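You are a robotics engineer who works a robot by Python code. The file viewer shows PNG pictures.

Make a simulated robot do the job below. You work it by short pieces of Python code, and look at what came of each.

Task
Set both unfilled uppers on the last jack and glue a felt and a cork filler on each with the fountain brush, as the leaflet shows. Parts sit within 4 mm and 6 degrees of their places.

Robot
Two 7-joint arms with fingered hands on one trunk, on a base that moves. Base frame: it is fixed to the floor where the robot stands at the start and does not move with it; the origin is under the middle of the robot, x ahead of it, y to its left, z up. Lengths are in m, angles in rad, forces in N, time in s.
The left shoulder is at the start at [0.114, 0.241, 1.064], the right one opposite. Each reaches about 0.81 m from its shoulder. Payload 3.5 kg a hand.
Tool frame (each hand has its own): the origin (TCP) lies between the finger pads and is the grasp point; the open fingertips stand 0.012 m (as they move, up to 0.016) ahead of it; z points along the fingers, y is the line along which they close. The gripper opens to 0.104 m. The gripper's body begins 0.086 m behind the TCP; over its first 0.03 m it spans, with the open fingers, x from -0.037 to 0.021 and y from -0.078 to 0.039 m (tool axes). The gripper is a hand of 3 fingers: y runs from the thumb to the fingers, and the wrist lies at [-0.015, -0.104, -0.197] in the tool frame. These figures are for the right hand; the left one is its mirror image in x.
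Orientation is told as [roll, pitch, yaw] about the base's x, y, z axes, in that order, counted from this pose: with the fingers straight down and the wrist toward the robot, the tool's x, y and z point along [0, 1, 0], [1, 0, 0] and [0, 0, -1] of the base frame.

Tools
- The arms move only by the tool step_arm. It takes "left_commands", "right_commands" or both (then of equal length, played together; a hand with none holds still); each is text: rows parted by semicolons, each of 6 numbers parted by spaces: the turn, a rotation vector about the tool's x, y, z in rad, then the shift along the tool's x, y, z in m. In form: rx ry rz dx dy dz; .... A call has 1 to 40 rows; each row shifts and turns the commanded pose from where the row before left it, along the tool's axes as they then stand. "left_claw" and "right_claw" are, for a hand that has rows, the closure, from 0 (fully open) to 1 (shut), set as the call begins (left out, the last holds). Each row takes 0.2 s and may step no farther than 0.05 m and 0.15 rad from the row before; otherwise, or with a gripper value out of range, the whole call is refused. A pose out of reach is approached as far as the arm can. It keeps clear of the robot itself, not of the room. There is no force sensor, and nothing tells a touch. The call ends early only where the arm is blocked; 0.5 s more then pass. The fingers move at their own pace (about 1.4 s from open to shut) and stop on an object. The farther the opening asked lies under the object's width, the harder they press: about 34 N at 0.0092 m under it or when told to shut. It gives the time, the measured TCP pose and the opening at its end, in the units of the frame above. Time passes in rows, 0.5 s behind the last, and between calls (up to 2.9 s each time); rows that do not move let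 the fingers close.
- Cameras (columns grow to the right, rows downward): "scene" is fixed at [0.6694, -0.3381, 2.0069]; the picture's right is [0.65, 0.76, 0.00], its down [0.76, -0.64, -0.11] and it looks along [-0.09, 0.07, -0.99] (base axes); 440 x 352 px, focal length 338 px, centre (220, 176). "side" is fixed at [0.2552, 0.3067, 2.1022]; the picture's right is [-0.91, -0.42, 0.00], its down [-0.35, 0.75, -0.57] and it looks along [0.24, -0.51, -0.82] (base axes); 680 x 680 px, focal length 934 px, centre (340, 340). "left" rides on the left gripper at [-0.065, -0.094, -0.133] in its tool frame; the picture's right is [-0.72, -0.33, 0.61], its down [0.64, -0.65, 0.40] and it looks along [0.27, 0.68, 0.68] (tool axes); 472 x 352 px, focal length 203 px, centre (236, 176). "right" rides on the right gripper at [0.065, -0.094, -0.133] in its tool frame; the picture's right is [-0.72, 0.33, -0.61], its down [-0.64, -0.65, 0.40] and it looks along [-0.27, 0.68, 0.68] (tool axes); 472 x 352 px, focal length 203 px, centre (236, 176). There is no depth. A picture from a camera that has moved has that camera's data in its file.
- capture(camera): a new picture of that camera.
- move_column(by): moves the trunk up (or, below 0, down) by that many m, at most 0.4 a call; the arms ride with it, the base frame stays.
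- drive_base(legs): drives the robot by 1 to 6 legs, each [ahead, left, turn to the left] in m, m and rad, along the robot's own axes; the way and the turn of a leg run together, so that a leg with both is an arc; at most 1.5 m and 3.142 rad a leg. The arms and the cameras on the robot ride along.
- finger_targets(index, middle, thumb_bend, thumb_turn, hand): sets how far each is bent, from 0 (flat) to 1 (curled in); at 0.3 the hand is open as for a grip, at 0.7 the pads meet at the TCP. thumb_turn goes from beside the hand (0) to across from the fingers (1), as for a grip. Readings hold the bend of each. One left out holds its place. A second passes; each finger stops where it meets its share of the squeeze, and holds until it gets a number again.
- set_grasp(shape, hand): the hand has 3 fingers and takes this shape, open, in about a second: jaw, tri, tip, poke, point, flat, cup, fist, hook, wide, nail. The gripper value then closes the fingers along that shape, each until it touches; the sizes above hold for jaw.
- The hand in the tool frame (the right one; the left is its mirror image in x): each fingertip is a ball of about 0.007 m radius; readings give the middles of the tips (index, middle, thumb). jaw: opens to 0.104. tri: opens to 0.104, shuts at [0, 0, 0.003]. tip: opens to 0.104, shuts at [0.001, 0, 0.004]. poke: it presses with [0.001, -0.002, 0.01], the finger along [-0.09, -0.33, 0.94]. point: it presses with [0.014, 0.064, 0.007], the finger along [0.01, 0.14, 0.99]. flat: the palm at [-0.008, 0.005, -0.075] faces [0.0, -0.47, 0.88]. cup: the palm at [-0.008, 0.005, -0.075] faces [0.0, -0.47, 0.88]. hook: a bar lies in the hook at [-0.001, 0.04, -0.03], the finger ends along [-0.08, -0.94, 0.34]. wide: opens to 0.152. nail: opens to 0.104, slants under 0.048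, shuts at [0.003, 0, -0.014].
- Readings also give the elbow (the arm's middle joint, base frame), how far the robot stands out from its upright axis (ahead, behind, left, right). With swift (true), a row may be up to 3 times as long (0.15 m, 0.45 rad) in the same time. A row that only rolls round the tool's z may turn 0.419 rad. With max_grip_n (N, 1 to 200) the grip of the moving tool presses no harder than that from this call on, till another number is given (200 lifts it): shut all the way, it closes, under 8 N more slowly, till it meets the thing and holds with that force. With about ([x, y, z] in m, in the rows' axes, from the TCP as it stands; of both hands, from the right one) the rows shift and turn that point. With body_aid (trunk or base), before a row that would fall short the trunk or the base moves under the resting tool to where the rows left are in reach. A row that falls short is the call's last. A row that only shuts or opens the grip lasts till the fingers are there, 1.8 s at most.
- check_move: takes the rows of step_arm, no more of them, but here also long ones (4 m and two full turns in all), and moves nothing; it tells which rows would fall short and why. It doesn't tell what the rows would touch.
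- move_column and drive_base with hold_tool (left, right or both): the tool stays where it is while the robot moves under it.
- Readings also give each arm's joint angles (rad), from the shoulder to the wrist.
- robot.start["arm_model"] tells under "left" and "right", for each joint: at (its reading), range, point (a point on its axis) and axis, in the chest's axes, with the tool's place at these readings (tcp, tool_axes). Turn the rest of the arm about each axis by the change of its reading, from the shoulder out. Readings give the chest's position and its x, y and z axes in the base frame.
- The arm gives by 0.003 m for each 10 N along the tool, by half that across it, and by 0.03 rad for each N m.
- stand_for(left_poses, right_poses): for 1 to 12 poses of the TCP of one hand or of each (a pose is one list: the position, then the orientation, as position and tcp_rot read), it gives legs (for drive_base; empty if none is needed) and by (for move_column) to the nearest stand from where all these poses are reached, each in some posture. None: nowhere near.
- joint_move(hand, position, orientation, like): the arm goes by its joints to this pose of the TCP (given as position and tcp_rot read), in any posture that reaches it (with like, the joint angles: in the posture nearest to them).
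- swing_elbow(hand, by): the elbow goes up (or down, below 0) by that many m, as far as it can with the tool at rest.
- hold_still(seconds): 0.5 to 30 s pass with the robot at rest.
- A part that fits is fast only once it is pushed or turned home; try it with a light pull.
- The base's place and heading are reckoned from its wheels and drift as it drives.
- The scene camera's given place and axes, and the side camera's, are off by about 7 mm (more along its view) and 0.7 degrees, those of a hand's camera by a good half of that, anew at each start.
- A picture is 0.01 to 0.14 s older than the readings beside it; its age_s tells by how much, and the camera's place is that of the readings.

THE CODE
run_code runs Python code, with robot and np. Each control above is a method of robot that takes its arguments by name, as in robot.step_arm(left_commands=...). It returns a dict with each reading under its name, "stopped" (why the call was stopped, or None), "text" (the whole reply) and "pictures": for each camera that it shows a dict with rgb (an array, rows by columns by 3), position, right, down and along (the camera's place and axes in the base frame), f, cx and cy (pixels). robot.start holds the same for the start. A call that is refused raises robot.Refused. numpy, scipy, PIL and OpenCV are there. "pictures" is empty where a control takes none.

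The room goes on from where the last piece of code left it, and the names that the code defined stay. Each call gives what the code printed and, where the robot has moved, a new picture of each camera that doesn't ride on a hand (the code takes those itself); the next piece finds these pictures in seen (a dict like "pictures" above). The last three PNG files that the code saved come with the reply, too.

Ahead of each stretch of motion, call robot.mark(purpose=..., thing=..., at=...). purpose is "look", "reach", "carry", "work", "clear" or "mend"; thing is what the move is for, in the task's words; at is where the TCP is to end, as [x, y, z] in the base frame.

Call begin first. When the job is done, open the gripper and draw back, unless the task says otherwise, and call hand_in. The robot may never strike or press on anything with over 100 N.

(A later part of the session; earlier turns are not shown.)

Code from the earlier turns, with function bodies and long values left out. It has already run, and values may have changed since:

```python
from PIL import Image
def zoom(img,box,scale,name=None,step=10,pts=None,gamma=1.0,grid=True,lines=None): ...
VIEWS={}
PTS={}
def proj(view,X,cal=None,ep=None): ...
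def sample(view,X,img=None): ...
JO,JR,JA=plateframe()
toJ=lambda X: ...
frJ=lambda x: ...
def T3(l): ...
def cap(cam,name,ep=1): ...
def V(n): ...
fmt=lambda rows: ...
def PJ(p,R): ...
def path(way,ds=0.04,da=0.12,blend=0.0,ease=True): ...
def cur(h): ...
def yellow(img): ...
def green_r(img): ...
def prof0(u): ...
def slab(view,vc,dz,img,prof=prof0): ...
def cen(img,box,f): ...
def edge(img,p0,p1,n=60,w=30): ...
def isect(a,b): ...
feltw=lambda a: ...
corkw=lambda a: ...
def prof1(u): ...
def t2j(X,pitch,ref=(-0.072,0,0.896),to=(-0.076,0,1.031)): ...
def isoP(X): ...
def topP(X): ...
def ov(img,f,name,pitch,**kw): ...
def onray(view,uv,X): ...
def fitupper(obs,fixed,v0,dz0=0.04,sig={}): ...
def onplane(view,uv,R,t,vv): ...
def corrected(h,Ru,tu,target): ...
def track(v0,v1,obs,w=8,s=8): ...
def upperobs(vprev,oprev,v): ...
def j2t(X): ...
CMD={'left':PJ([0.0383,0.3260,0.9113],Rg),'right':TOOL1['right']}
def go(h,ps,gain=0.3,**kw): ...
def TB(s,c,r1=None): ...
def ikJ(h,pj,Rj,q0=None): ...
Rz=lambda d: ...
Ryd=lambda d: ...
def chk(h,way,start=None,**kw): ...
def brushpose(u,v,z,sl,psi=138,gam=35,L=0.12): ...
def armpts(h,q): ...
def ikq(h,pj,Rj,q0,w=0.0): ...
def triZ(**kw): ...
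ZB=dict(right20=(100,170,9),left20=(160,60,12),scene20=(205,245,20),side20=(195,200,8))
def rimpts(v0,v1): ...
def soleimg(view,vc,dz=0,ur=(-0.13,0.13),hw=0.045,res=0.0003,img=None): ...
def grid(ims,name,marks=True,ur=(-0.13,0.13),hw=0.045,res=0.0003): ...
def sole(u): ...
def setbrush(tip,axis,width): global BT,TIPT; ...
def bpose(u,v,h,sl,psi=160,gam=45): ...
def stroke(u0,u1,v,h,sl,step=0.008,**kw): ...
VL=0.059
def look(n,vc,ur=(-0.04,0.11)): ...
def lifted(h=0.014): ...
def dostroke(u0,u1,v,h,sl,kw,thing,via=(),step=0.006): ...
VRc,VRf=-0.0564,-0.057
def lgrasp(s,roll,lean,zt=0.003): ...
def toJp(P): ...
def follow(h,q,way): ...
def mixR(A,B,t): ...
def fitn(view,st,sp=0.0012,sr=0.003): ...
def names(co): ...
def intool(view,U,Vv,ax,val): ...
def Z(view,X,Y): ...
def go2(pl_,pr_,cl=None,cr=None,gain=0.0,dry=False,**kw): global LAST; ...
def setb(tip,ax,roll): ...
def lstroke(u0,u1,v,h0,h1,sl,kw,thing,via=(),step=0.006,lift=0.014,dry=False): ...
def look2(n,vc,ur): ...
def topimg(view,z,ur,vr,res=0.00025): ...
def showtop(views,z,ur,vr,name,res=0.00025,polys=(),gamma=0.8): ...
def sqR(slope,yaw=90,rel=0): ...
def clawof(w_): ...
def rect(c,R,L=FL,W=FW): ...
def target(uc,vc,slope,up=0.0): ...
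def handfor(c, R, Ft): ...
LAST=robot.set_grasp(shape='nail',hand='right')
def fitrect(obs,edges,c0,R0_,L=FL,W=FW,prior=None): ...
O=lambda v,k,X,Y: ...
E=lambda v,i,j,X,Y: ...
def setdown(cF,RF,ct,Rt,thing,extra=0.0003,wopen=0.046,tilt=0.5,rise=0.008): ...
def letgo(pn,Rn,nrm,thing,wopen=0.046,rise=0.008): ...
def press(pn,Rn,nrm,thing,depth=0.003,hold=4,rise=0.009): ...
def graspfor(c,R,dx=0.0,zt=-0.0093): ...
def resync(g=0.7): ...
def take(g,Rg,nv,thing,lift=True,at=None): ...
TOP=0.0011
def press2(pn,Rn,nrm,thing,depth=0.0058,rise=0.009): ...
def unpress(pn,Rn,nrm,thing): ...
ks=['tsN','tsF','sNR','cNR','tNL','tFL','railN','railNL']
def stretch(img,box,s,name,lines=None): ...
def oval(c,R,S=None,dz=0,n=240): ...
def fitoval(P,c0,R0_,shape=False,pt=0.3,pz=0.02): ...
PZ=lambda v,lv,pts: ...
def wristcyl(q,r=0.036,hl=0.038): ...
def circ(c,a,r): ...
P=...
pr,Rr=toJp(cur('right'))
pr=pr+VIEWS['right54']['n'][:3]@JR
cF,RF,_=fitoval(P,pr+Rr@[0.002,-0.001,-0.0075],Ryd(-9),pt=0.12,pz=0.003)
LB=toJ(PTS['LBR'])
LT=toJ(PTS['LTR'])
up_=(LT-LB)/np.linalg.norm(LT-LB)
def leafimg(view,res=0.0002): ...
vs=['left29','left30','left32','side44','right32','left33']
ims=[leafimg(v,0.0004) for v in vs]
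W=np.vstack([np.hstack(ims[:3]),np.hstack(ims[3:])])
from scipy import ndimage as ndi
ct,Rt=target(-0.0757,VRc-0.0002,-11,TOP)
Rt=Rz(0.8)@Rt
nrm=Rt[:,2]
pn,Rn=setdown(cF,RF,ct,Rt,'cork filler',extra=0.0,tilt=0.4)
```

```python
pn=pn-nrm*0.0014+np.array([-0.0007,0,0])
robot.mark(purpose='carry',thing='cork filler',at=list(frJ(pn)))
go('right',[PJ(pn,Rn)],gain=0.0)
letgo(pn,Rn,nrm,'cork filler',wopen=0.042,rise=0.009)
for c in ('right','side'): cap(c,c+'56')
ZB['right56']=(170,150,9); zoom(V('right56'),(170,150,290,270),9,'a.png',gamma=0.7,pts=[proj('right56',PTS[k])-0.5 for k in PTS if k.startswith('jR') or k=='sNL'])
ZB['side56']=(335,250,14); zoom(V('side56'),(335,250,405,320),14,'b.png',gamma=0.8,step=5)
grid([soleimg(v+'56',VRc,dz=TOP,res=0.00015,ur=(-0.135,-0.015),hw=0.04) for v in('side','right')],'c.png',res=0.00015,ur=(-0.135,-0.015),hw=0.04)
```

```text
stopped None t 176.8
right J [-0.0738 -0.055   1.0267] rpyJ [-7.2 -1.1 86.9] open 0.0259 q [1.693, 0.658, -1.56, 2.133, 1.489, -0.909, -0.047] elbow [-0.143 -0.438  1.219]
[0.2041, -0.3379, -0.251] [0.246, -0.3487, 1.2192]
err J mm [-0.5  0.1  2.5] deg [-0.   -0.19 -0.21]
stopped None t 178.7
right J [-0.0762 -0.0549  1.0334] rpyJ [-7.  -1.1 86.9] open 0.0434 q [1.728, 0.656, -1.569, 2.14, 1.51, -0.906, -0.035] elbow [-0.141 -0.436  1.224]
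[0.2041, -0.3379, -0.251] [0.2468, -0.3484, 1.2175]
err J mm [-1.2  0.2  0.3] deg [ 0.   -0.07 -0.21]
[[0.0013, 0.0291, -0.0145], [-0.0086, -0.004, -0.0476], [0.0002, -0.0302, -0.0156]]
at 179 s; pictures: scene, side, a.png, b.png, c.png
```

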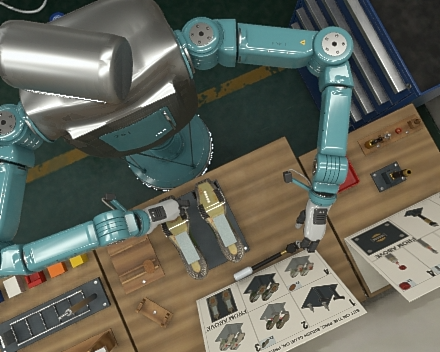

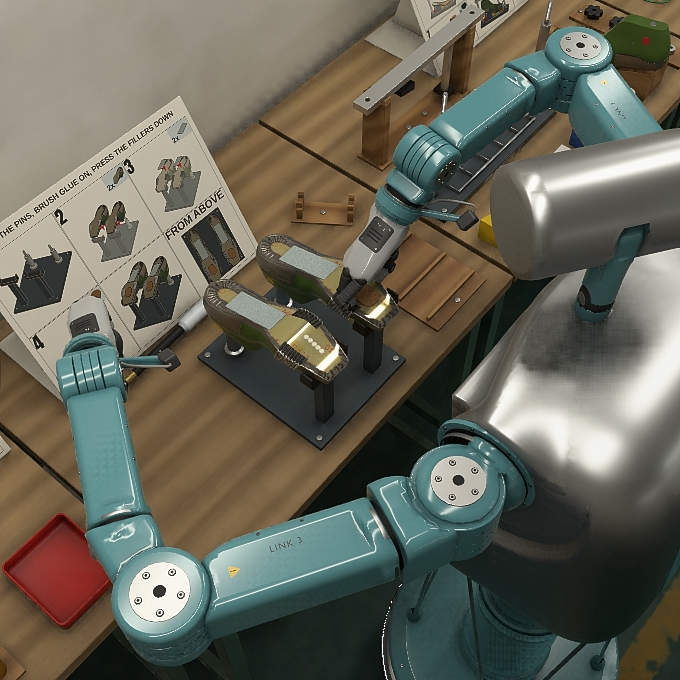

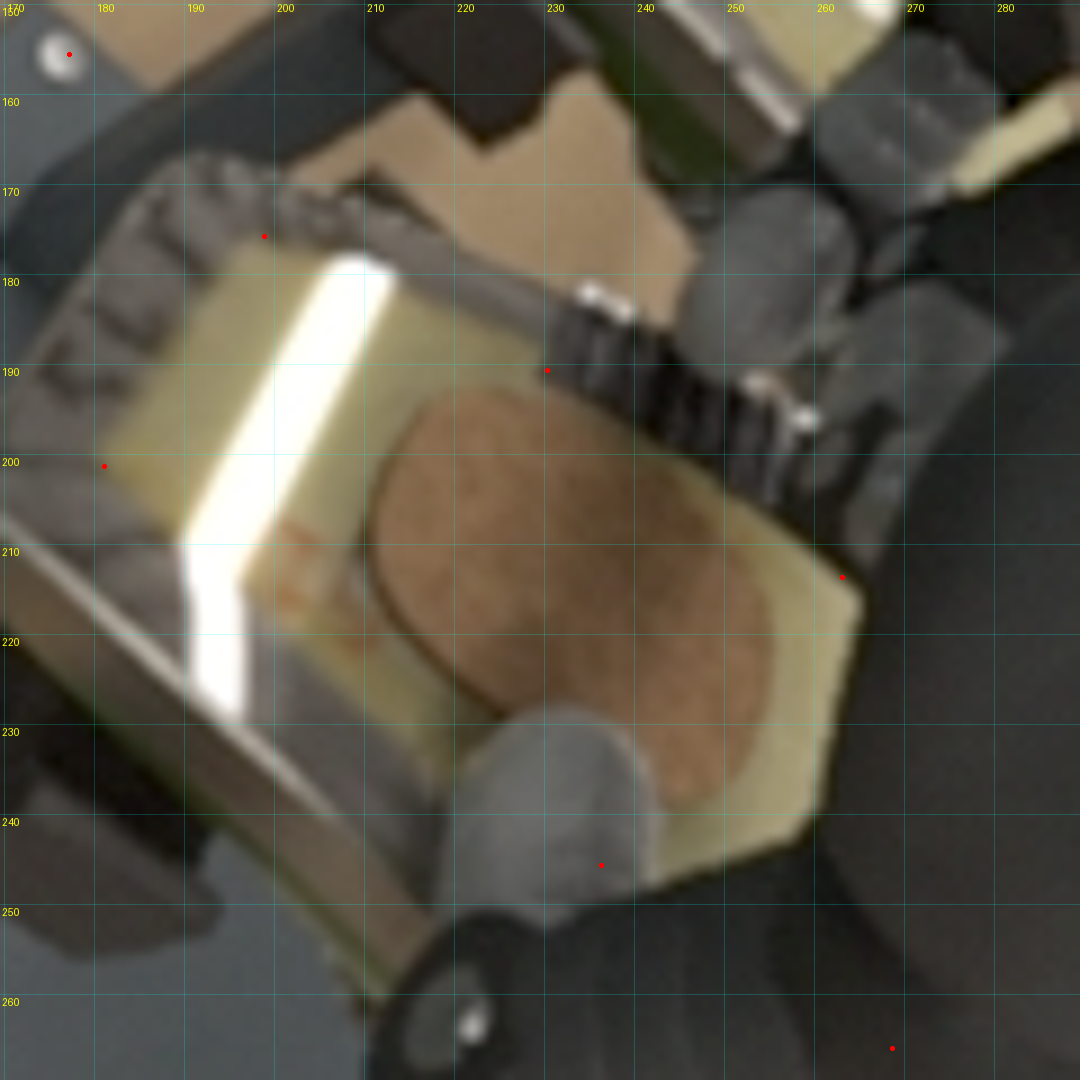

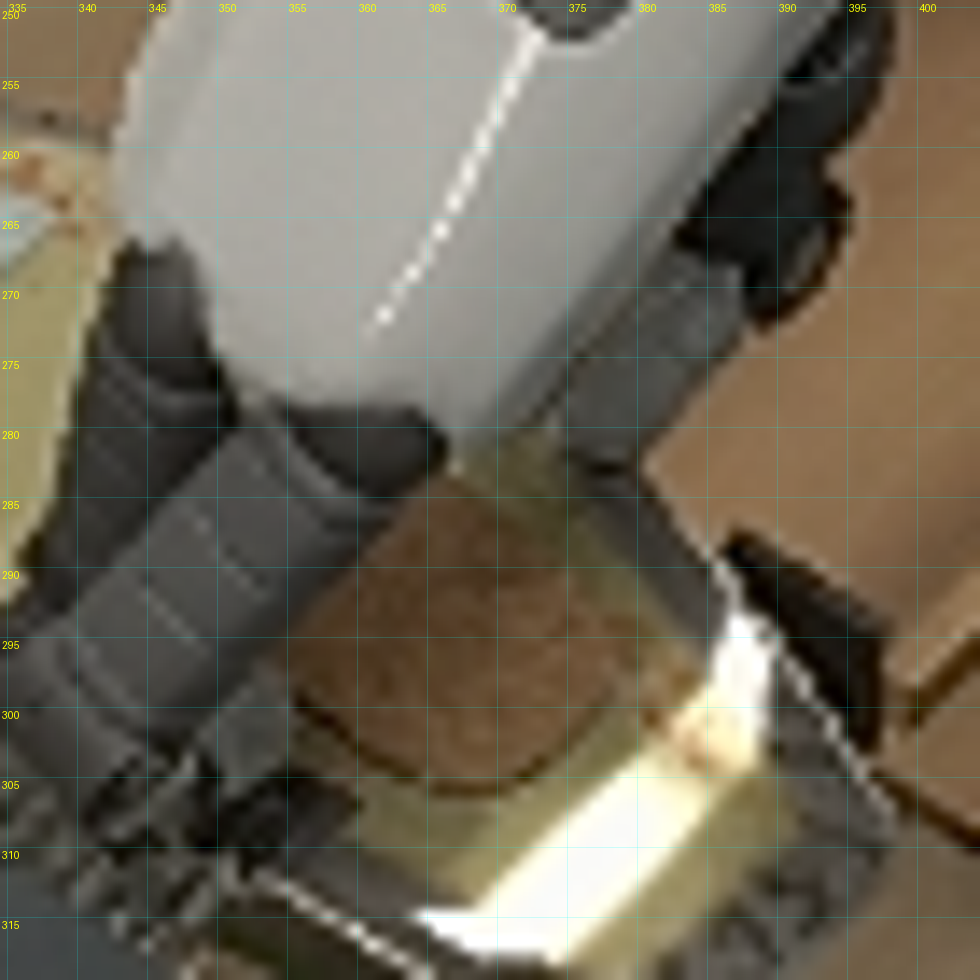

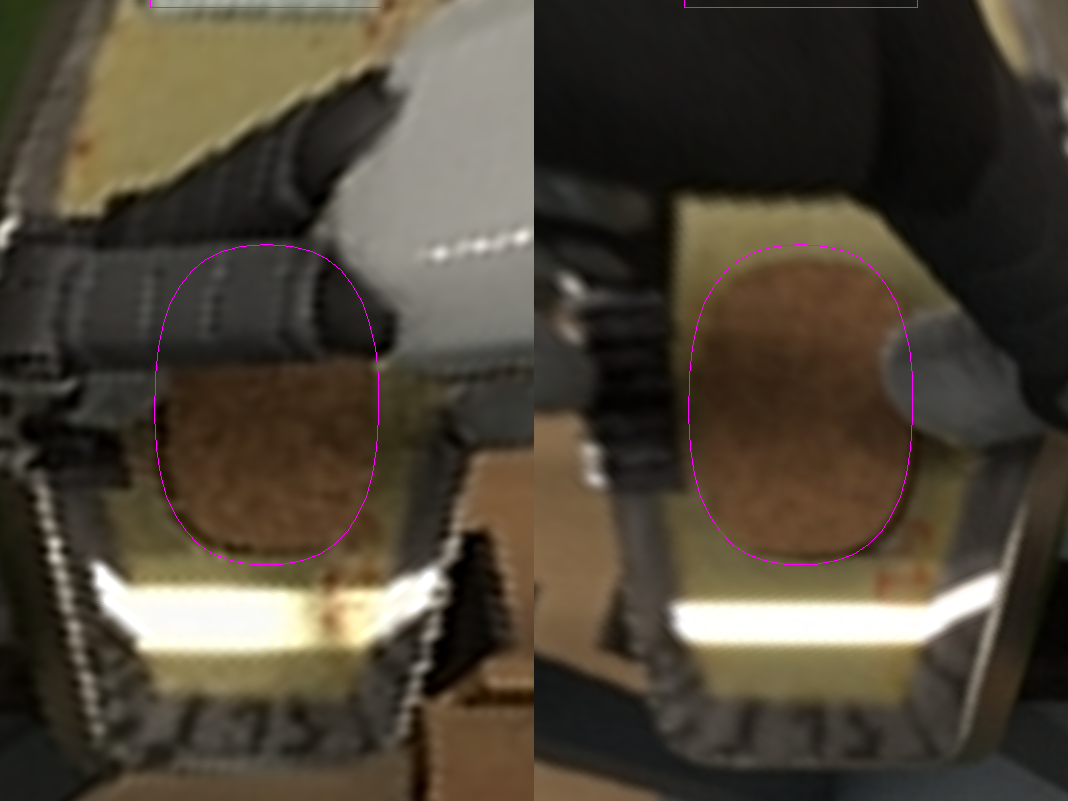

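```python
press2(pn,Rn,nrm,'cork filler',depth=0.0048)
robot.mark(purpose='clear',thing='cork filler',at=list(frJ(pn+nrm*0.011)))
go('right',[PJ(pn+nrm*z,Rn) for z in(0.002,0.011)],gain=0.0)
for c in ('right','side'): cap(c,c+'57')
ZB['right57']=(170,150,9); zoom(V('right57'),(170,150,290,270),9,'a.png',gamma=0.7)
ims=[zoom(V(v),(345,275,395,320),10,gamma=0.7,grid=False) for v in('side56','sideP','side57')]
W=Image.new('RGB',(1500,450))
for i,im in enumerate(ims): W.paste(im,(i*500,0))
W.save('b.png')
o={'edge':np.array([367.5,305.5]),'jRtR':proj('side56',PTS['jRtR']),'toe':np.array([385.,318]),'jRpLt':proj('side56',PTS['jRpLt'])}
for v in('sideP','side57'):
    t=track('side56',v,o,w=3,s=3); print(v,{k:(t[k]-o[k]).round(1) for k in o})
o={'edge':np.array(Z('right56',385,480)),'edge2':np.array(Z('right56',385,590)),'jRtL':np.array(Z('right56',245,240)),'jRtR':np.array(Z('right56',104,450)),'st':np.array(Z('right56',295,560))}
t=track('right56','right57',o,w=5,s=6); print({k:(t[k]-o[k]).round(1) for k in o})
```

```text
stopped None t 182.4
right J [-0.0758 -0.0548  1.0276] rpyJ [-7.2 -1.5 87. ] open 0.0 q [1.709, 0.66, -1.574, 2.136, 1.492, -0.894, -0.045] elbow [-0.144 -0.44   1.221]
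[0.2041, -0.3379, -0.251] [0.246, -0.3484, 1.2183]
err J mm [-3.4  0.3  8.1] deg [ 0.34 -0.26 -0.1 ]
[[0.0039, 0.0021, -0.0148], [-0.0094, -0.0023, -0.0587], [0.0019, -0.0069, -0.0156]]
short along normal, mm 8.6
stopped None t 183.3
right J [-0.0756 -0.0553  1.0358] rpyJ [-7.  -1.2 86.9] open 0.0 q [1.726, 0.66, -1.557, 2.14, 1.518, -0.916, -0.04] elbow [-0.145 -0.439  1.225]
[0.2041, -0.3379, -0.251] [0.2464, -0.3495, 1.2186]
err J mm [-0.1 -0.2  0.8] deg [ 0.06 -0.08 -0.21]
sideP {'edge': array([0., 0.]), 'jRtR': array([0.2, 0. ]), 'toe': array([0., 0.]), 'jRpLt': array([0., 0.])}
side57 {'edge': array([0., 0.]), 'jRtR': array([0., 0.]), 'toe': array([0., 0.]), 'jRpLt': array([0., 0.])}
{'edge': array([-1.6,  0.4]), 'edge2': array([-1.2,  0.6]), 'jRtL': array([-1.2,  0.6]), 'jRtR': array([-1.2,  0.2]), 'st': array([-1. ,  0.4])}
at 183 s; pictures: scene, side, a.png, b.png
```

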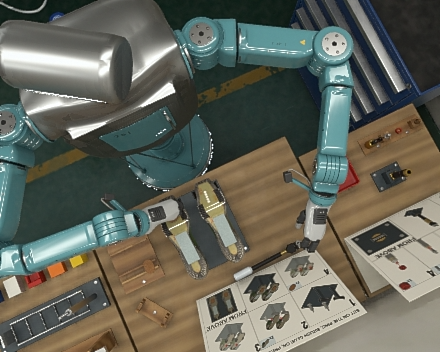

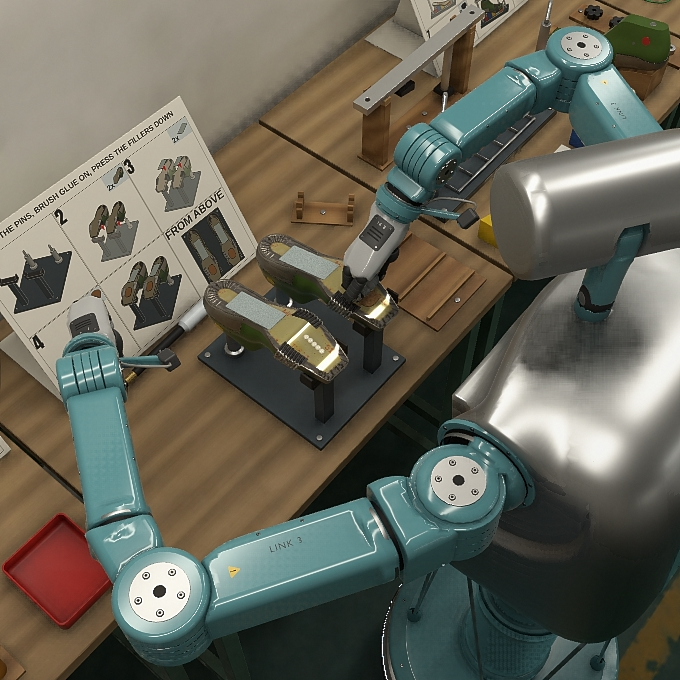

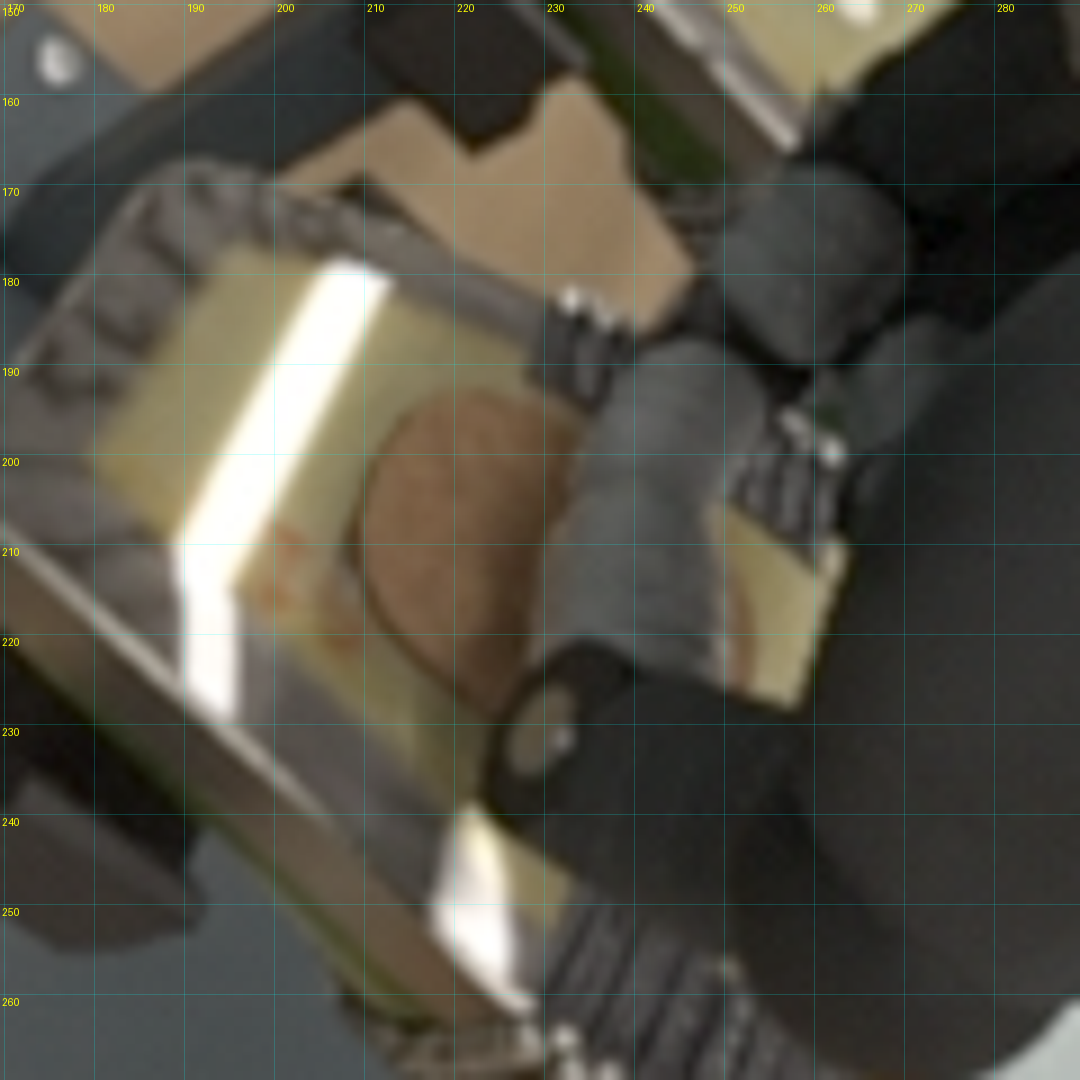

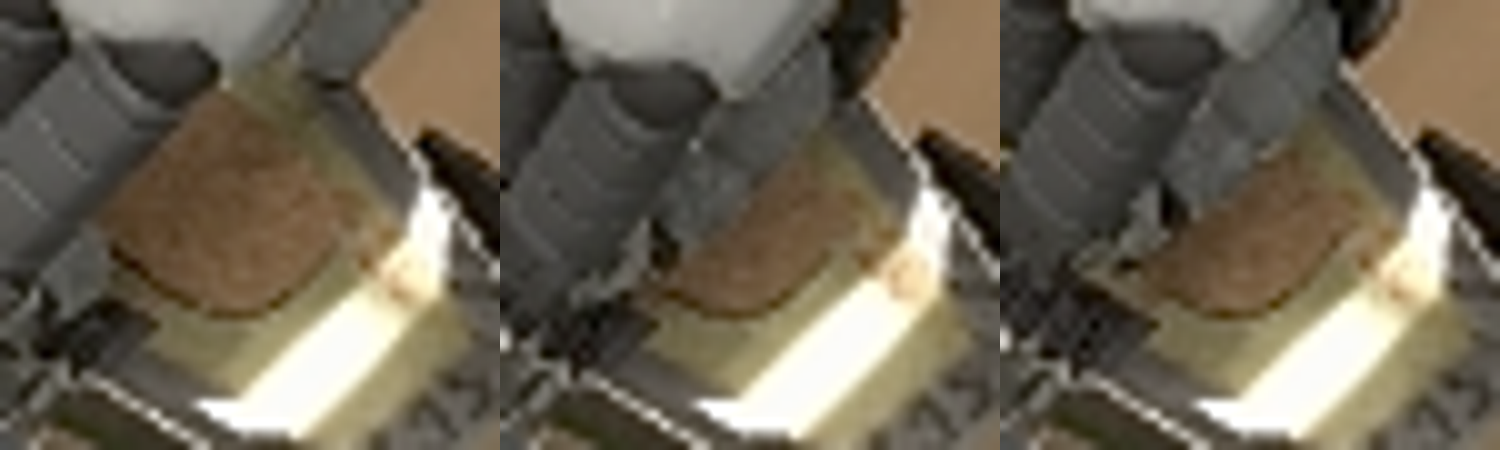

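```python
robot.mark(purpose='work',thing='cork filler',at=list(frJ(pn+nrm*0.0045)))
go('right',[PJ(pn+nrm*z,Rn) for z in(0.0105,0.009,0.006,0.003,0.001)],gain=0.0,claw=clawof(0.040))
r=go('right',[],hold=1,claw=1.0,max_grip_n=3); print(r['right_fingertips'],r['right_opening'])
for c in ('right','side'): cap(c,c+'58a')
r=go('right',[PJ(pn+nrm*z,Rn) for z in(0.0035,0.0058)],gain=0.0); print(r['right_fingertips'],r['right_opening'])
for c in ('right','side'): cap(c,c+'58')
ims=[zoom(V(v),(345,275,395,320),10,gamma=0.7,grid=False) for v in('side57','side58a','side58')]
W=Image.new('RGB',(1500,450))
for i,im in enumerate(ims): W.paste(im,(i*500,0))
W.save('a.png')
ims=[zoom(V(v),(175,160,275,250),7,gamma=0.7) for v in('right58a','right58')]
W=Image.new('RGB',(1400,630))
for i,im in enumerate(ims): W.paste(im,(i*700,0))
W.save('b.png')
o={'edge':np.array([367.5,305.5]),'jRtR':proj('side56',PTS['jRtR']),'toe':np.array([385.,318]),'jRpLt':proj('side56',PTS['jRpLt'])}
for v in('side58a','side58'):
    t=track('side57',v,o,w=3,s=3); print(v,{k:(t[k]-o[k]).round(1) for k in o})
```

```text
stopped None t 185.2
right J [-0.0758 -0.0552  1.0265] rpyJ [-7.  -1.2 86.9] open 0.0402 q [1.703, 0.658, -1.571, 2.136, 1.491, -0.902, -0.042] elbow [-0.142 -0.439  1.219]
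[0.2041, -0.3379, -0.251] [0.2463, -0.3497, 1.2187]
err J mm [-2.3 -0.1  1.3] deg [ 0.06 -0.08 -0.21]
stopped None t 186.5
right J [-0.0758 -0.0553  1.0267] rpyJ [-7.  -1.2 86.9] open 0.0269 q [1.705, 0.658, -1.569, 2.136, 1.491, -0.902, -0.042] elbow [-0.144 -0.436  1.222]
[0.2041, -0.3379, -0.251] [0.2462, -0.3497, 1.2187]
[[0.0026, 0.0198, -0.0142], [-0.0093, -0.0037, -0.0507], [0.0021, -0.0229, -0.0146]] 0.0269
stopped None t 187.4
right J [-0.0751 -0.055   1.0289] rpyJ [-7.  -1.2 86.9] open 0.0242 q [1.71, 0.658, -1.564, 2.14, 1.499, -0.909, -0.038] elbow [-0.143 -0.437  1.222]
[0.2041, -0.3379, -0.251] [0.2462, -0.3496, 1.2187]
err J mm [-0.7  0.1 -1. ] deg [ 0.06 -0.08 -0.21]
[[0.0031, 0.0168, -0.0145], [-0.0087, -0.004, -0.053], [0.0016, -0.0215, -0.0158]] 0.0242
side58a {'edge': array([0.6, 0. ]), 'jRtR': array([0.4, 0. ]), 'toe': array([ 0.2, -0.2]), 'jRpLt': array([0.2, 0. ])}
side58 {'edge': array([ 0.8, -0.4]), 'jRtR': array([ 0.6, -0.4]), 'toe': array([ 0.4, -0.4]), 'jRpLt': array([ 0.4, -0.2])}
at 188 s; pictures: scene, side, a.png, b.png
```

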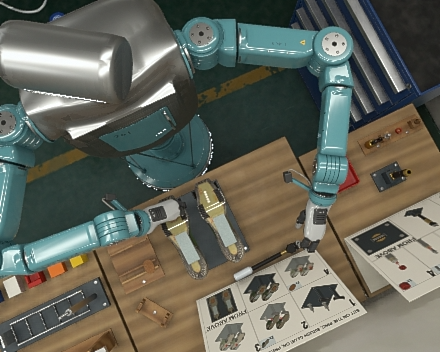

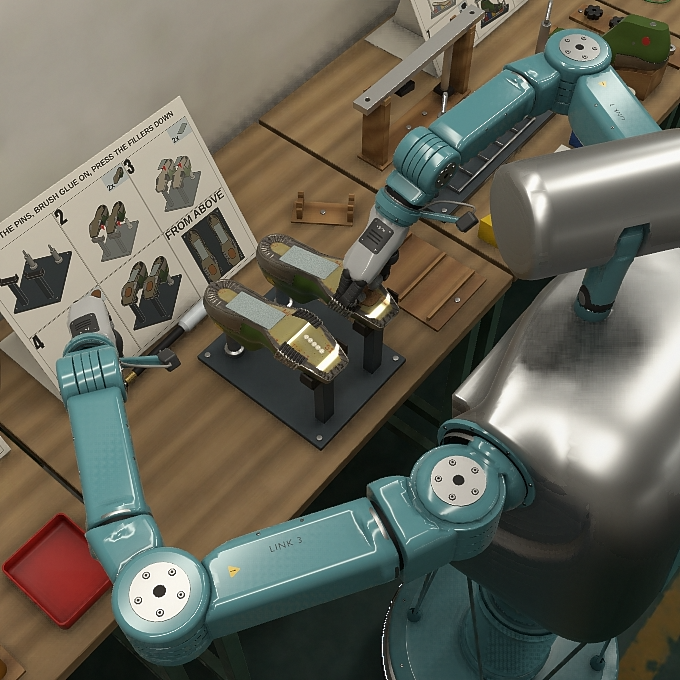

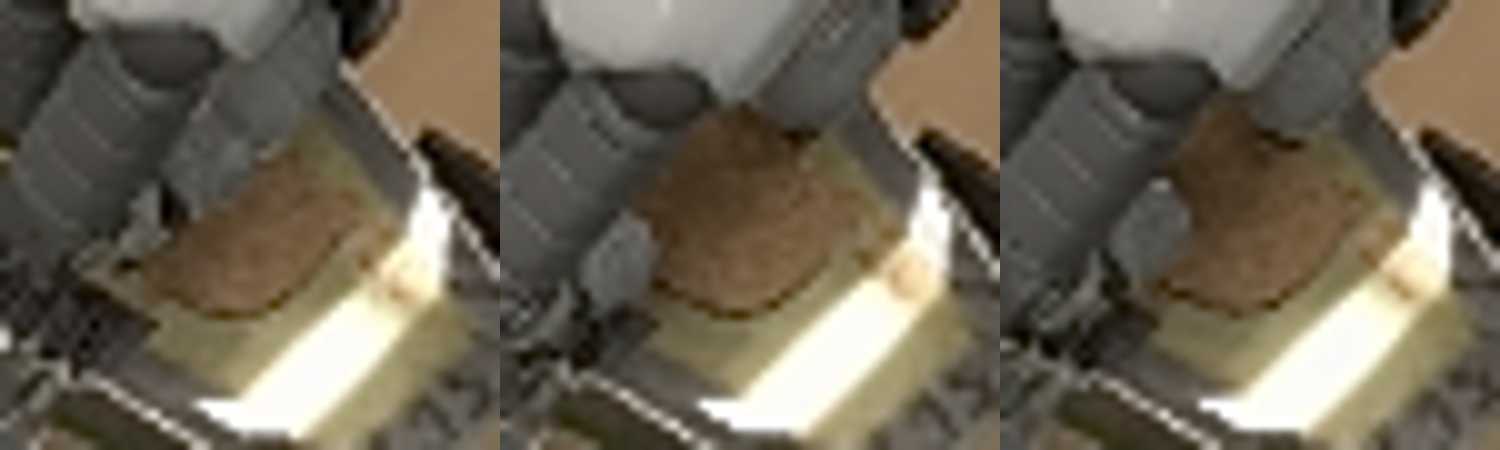

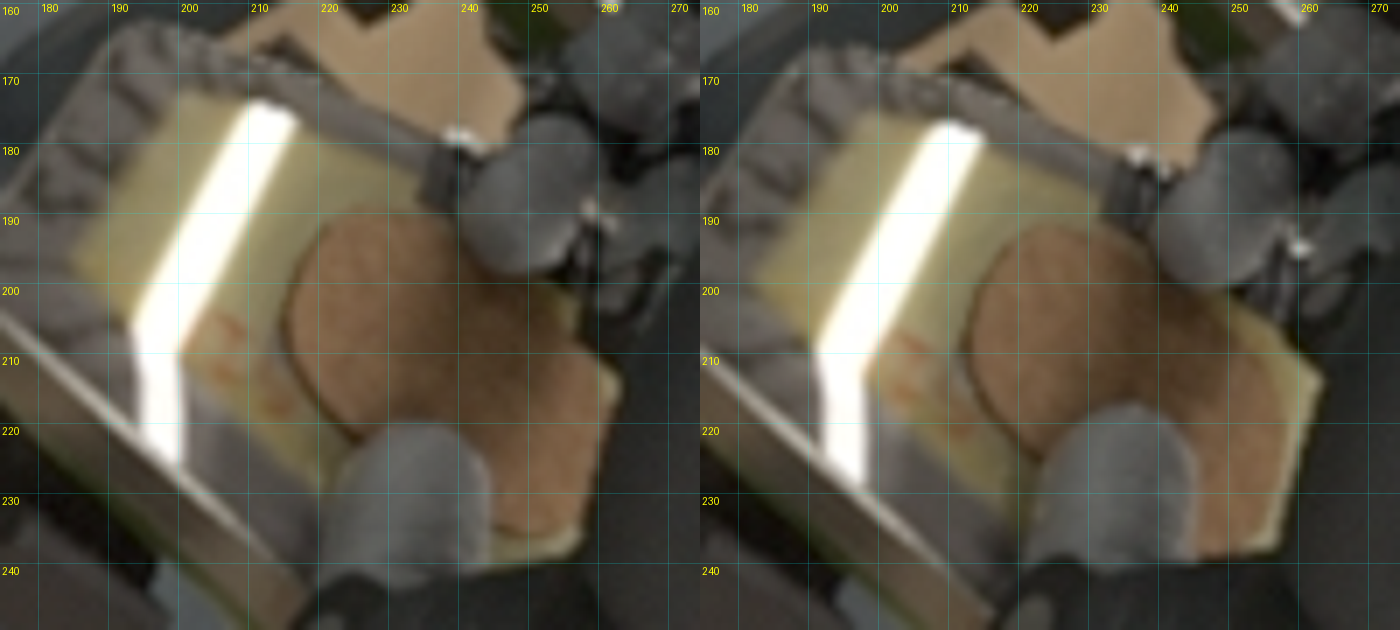

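```python
ZB['side0']=(345,232,16)
PA=[PZ('side0',0.5,[(184,470),(205,510),(245,550),(300,588),(360,620),(420,638),(480,643),(540,612),(585,560),(598,510)]),PZ('side0',0,[(560,440),(500,398),(440,368),(200,412)])]
cKA,RKA,_=fitoval(PA,np.array([0.0365,-0.2155,0.8685]),np.eye(3),pt=0.005,pz=0.0002)
gK,RgK=graspfor(cKA,RKA,0.0,-0.0105); nK=RKA[:,2]; print(gK)
ph,Rh=toJp(CMD['right'])
robot.mark(purpose='reach',thing='cork filler',at=list(frJ(gK)))
wayR=[CMD['right'],PJ(ph+[-0.005,-0.006,0.035],Rh),PJ(np.array([-0.04,-0.14,1.075]),mixR(RgK,Rh,0.7)),PJ(np.array([0.02,-0.212,1.03]),mixR(RgK,Rh,0.2)),PJ(gK+nK*0.075,RgK),PJ(gK+nK*0.024,RgK)]
ps=path(wayR,0.036,0.11,0.03)
q=np.array(LAST['right_joint angles']); out=[]
for p_,R_ in ps:
    q,e,mg=ikq('right',*toJp((p_,R_)),q); A=armpts('right',q)
    out.append(min(np.linalg.norm((a-[0.045,-0.413,min(a[2],1.10)])) for a in np.linspace(A[0],A[2],12)).round(3))
print(min(out)); assert min(out)>0.065
r=go('right',ps,gain=0.0,claw=clawof(0.041)); print(r['right_fingertips'],r['right_opening'])
for c in ('right','side','scene'): cap(c,c+'59')
ZB['right59']=(180,170,11); zoom(V('right59'),(180,170,280,265),11,'a.png',gamma=0.7,lines=[proj('right59',frJ(oval(cKA,RKA)))-0.5])
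zoom(V('right59'),(40,40,330,330),3.6,'b.png',gamma=0.6,step=20,pts=[proj('right59',PTS[k])-0.5 for k in ks])
grid([soleimg(v+'59',VRc,dz=TOP,res=0.00015,ur=(-0.135,-0.005),hw=0.04) for v in('side','scene')],'c.png',res=0.00015,ur=(-0.135,-0.005),hw=0.04)
```

```text
centre [ 0.036  -0.2157  0.8685] yaw,slope,roll [ 1.  0. -0.] [2.32e-02 1.61e-02 2.80e+00 2.50e-03] rms px 0.26
[ 0.03713775 -0.21486771  0.85799688]
0.075
stopped None t 191.2
right J [ 0.037  -0.2161  0.8823] rpyJ [ 0.1  0.  91.2] open 0.0414 q [1.351, 0.771, -1.506, 1.421, 1.951, -1.028, -1.148] elbow [-0.178 -0.466  1.142]
[0.2041, -0.3379, -0.251] [0.2459, -0.3489, 1.2203]
err J mm [-0.2 -1.2  0.3] deg [0.02 0.08 0.2 ]
[[0.0013, 0.0276, -0.0138], [-0.0088, -0.0034, -0.0468], [0.0015, -0.0278, -0.0144]] 0.0414
at 191 s; pictures: scene, side, a.png, b.png, c.png
```

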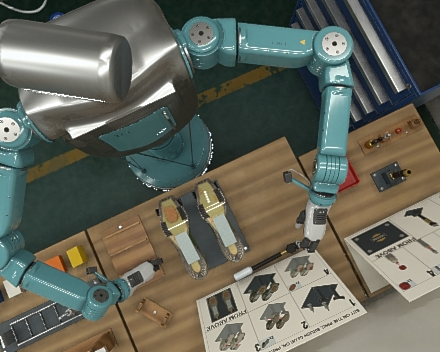

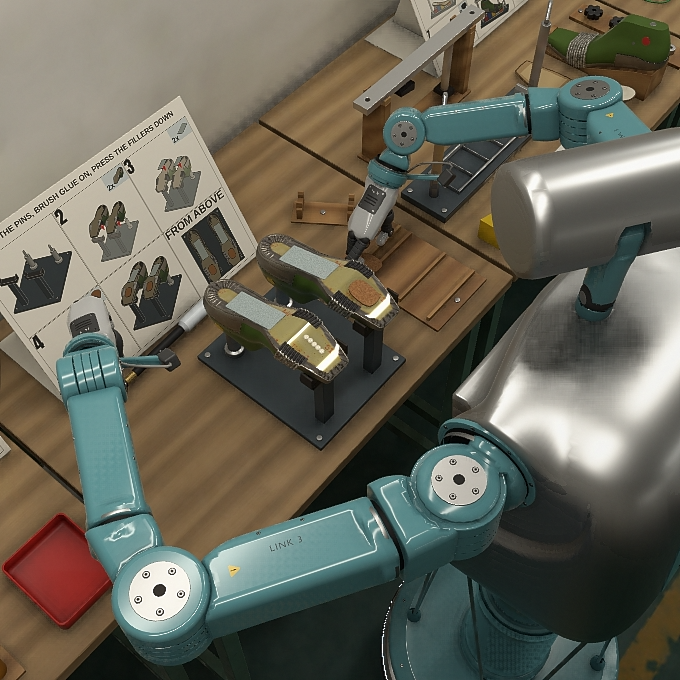

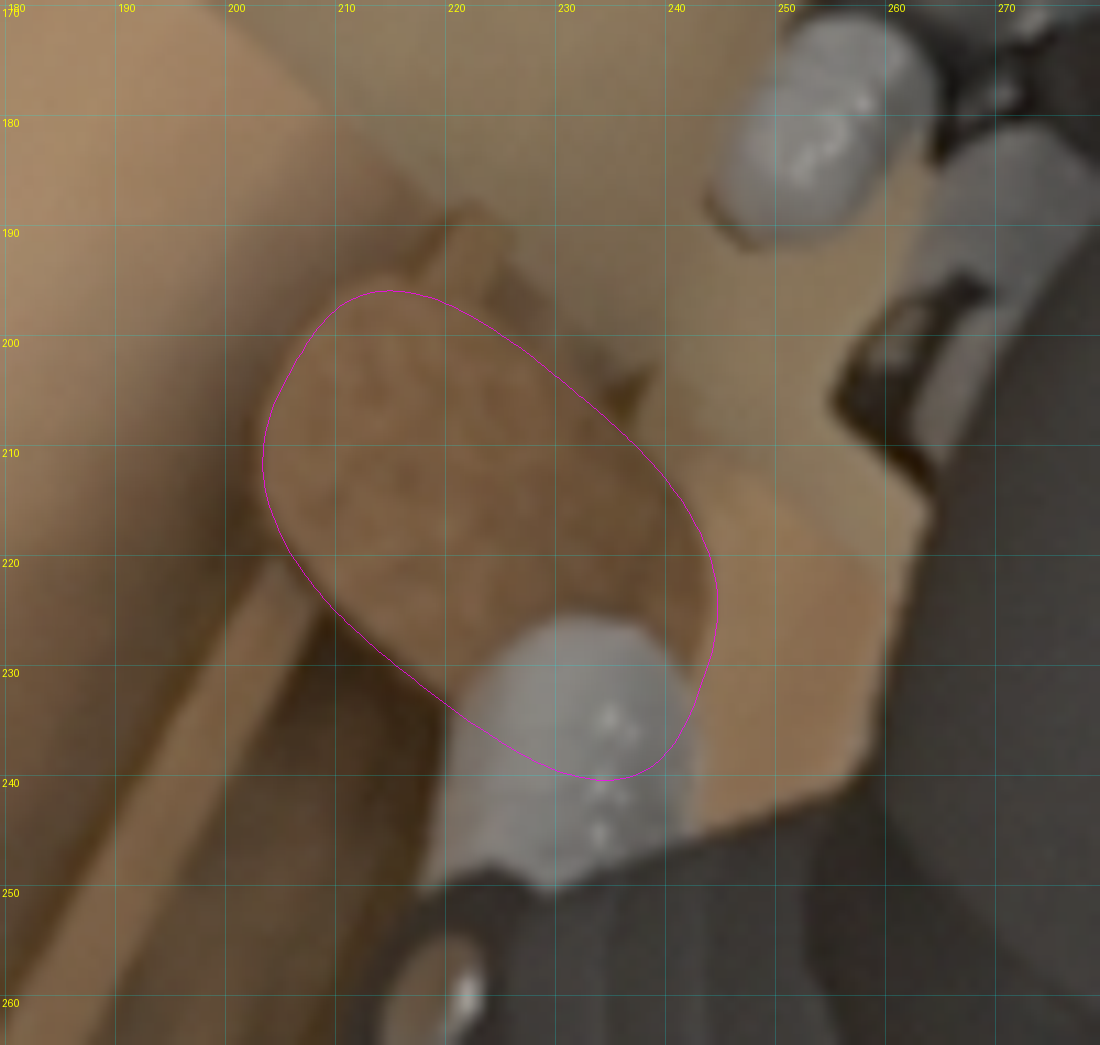

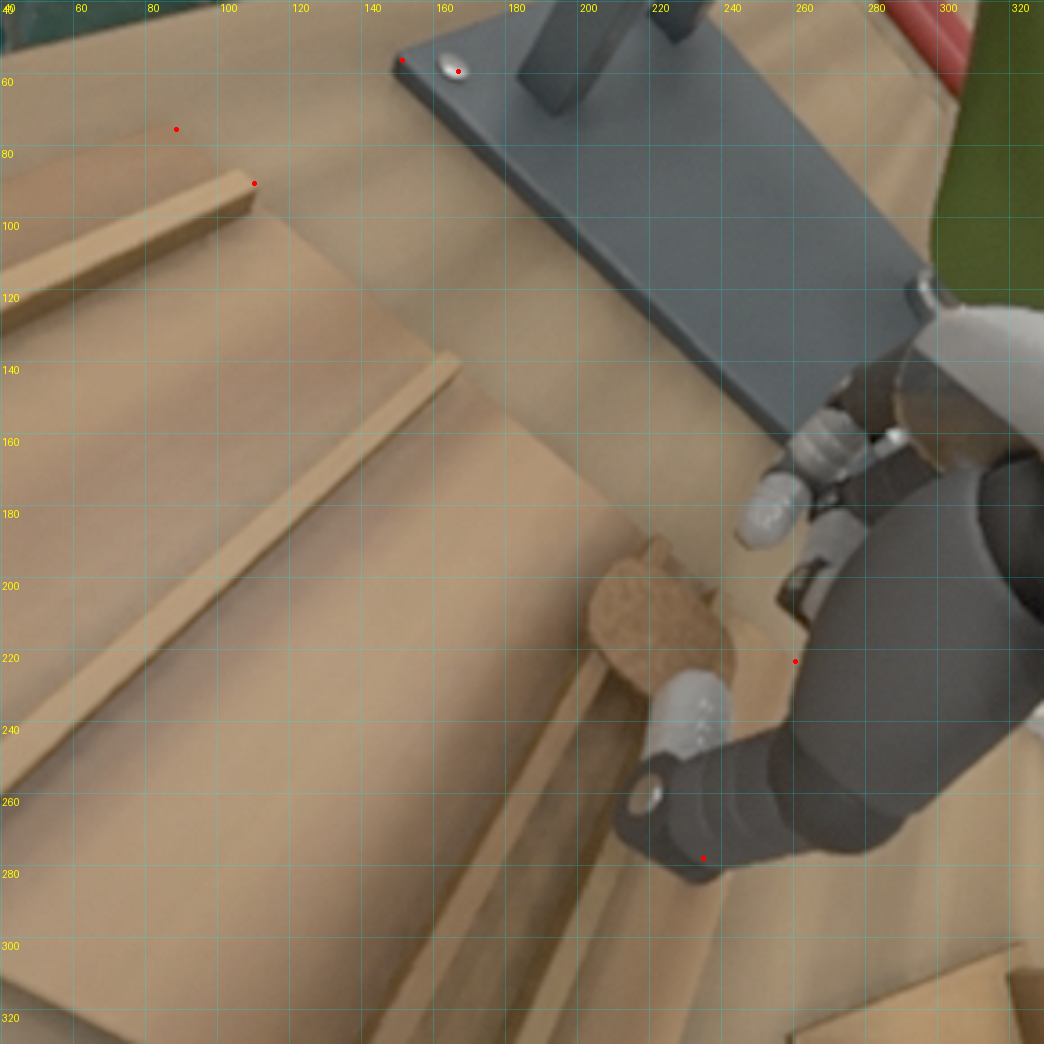

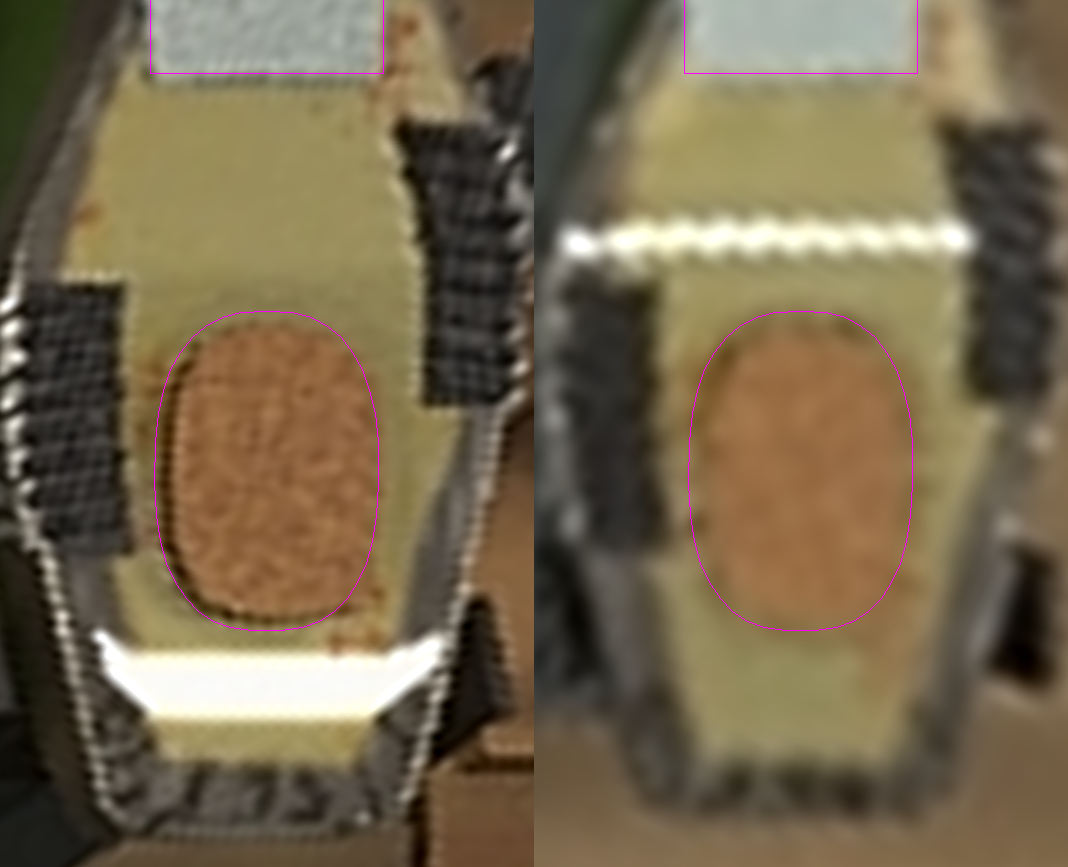

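```python
T_=lambda X,Y:(40+X/3.6,40+Y/3.6)
fitn('right59',{'sNR':T_(454,67),'cNR':T_(398,57),'railNL':T_(248,177),'tNL':T_(171,123)})
PB=[PZ('right59',0.5,[(275,365),(249,430),(252,500),(285,565),(340,628),(400,676)]),PZ('right59',0,[(345,283),(390,275),(450,297),(540,357),(610,412),(680,490),(712,570),(708,640)])]
cKA,RKA,_=fitoval(PA+PB,cKA,np.eye(3),pt=0.005,pz=0.001)
pr,Rr=toJp(cur('right')); pr=pr+VIEWS['right59']['n'][:3]@JR; pc,Rc=toJp(CMD['right']); print(pr,pc)
CMD['right']=(frJ(0.75*pr+0.25*pc),CMD['right'][1])
gK,RgK=graspfor(cKA,RKA,0.0,-0.0110); print(gK)
r=take(gK,RgK,nK,'cork filler')
ft=np.array(r['right_fingertips']); gap=ft[0,1]-ft[2,1]; print('gap',gap)
if 0.040<gap<0.047:
    robot.mark(purpose='carry',thing='cork filler',at=list(frJ(np.array([-0.0757,VL,1.028]))))
    r=go('right',[PJ(gK+np.array([0,0,1])*z,RgK) for z in(0.005,0.013,0.021,0.029)],gain=0.0); print(r['right_fingertips'],r['right_opening'])
for c in ('right','side'): cap(c,c+'60')
ZB['right60']=(190,160,10); zoom(V('right60'),(190,160,290,260),10,'a.png',gamma=0.6)
ZB['side60']=(340,220,16); zoom(V('side60'),(340,220,400,280),16,'b.png',gamma=0.7,step=5)
```

```text
shift J mm [ 1.4 -0.1 -0.2] deg [ 0.05 -0.08 -0.02] [ 0.2 -0.  -0.  -0.4  0.1  0.2 -0.1  0.3]
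centre [ 0.0362 -0.2154  0.869 ] yaw,slope,roll [ 2.1 -0.1  0.1] [2.32e-02 1.61e-02 2.80e+00 2.50e-03] rms px 0.27
[ 0.03838084 -0.21616901  0.88211064] [ 0.03715301 -0.214858    0.88199687]
[ 0.03737667 -0.21457711  0.85795198]
stopped None t 192.0
right J [ 0.0338 -0.2143  0.8583] rpyJ [ 0.2  0.1 91.9] open 0.0414 q [1.302, 0.747, -1.504, 1.379, 1.943, -1.009, -1.199] elbow [-0.177 -0.46   1.127]
[0.2041, -0.3379, -0.251] [0.2459, -0.3489, 1.2203]
err J mm [-3.5  0.3  0.3] deg [-0.12  0.28 -0.17]
stopped None t 193.5
right J [ 0.0348 -0.2147  0.8586] rpyJ [ 0.2  0.2 91.8] open 0.0265 q [1.304, 0.747, -1.504, 1.381, 1.943, -1.011, -1.197] elbow [-0.173 -0.457  1.13 ]
[0.2041, -0.3379, -0.251] [0.2459, -0.3489, 1.2204]
[[0.002, 0.0198, -0.0139], [-0.0077, -0.0051, -0.0525], [0.0024, -0.0231, -0.0141]] 0.0265
gap 0.0429
stopped None t 194.7
right J [ 0.0347 -0.2132  0.8871] rpyJ [ 0.1  0.2 91.9] open 0.026 q [1.37, 0.775, -1.517, 1.44, 1.957, -1.033, -1.143] elbow [-0.176 -0.466  1.146]
[0.2041, -0.3379, -0.251] [0.246, -0.3474, 1.2188]
err J mm [-2.7  1.4  0.1] deg [-0.23  0.16 -0.17]
[[0.0014, 0.0195, -0.0124], [-0.0083, -0.0028, -0.0573], [0.0017, -0.0228, -0.0144]] 0.026
at 195 s; pictures: scene, side, a.png, b.png
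```

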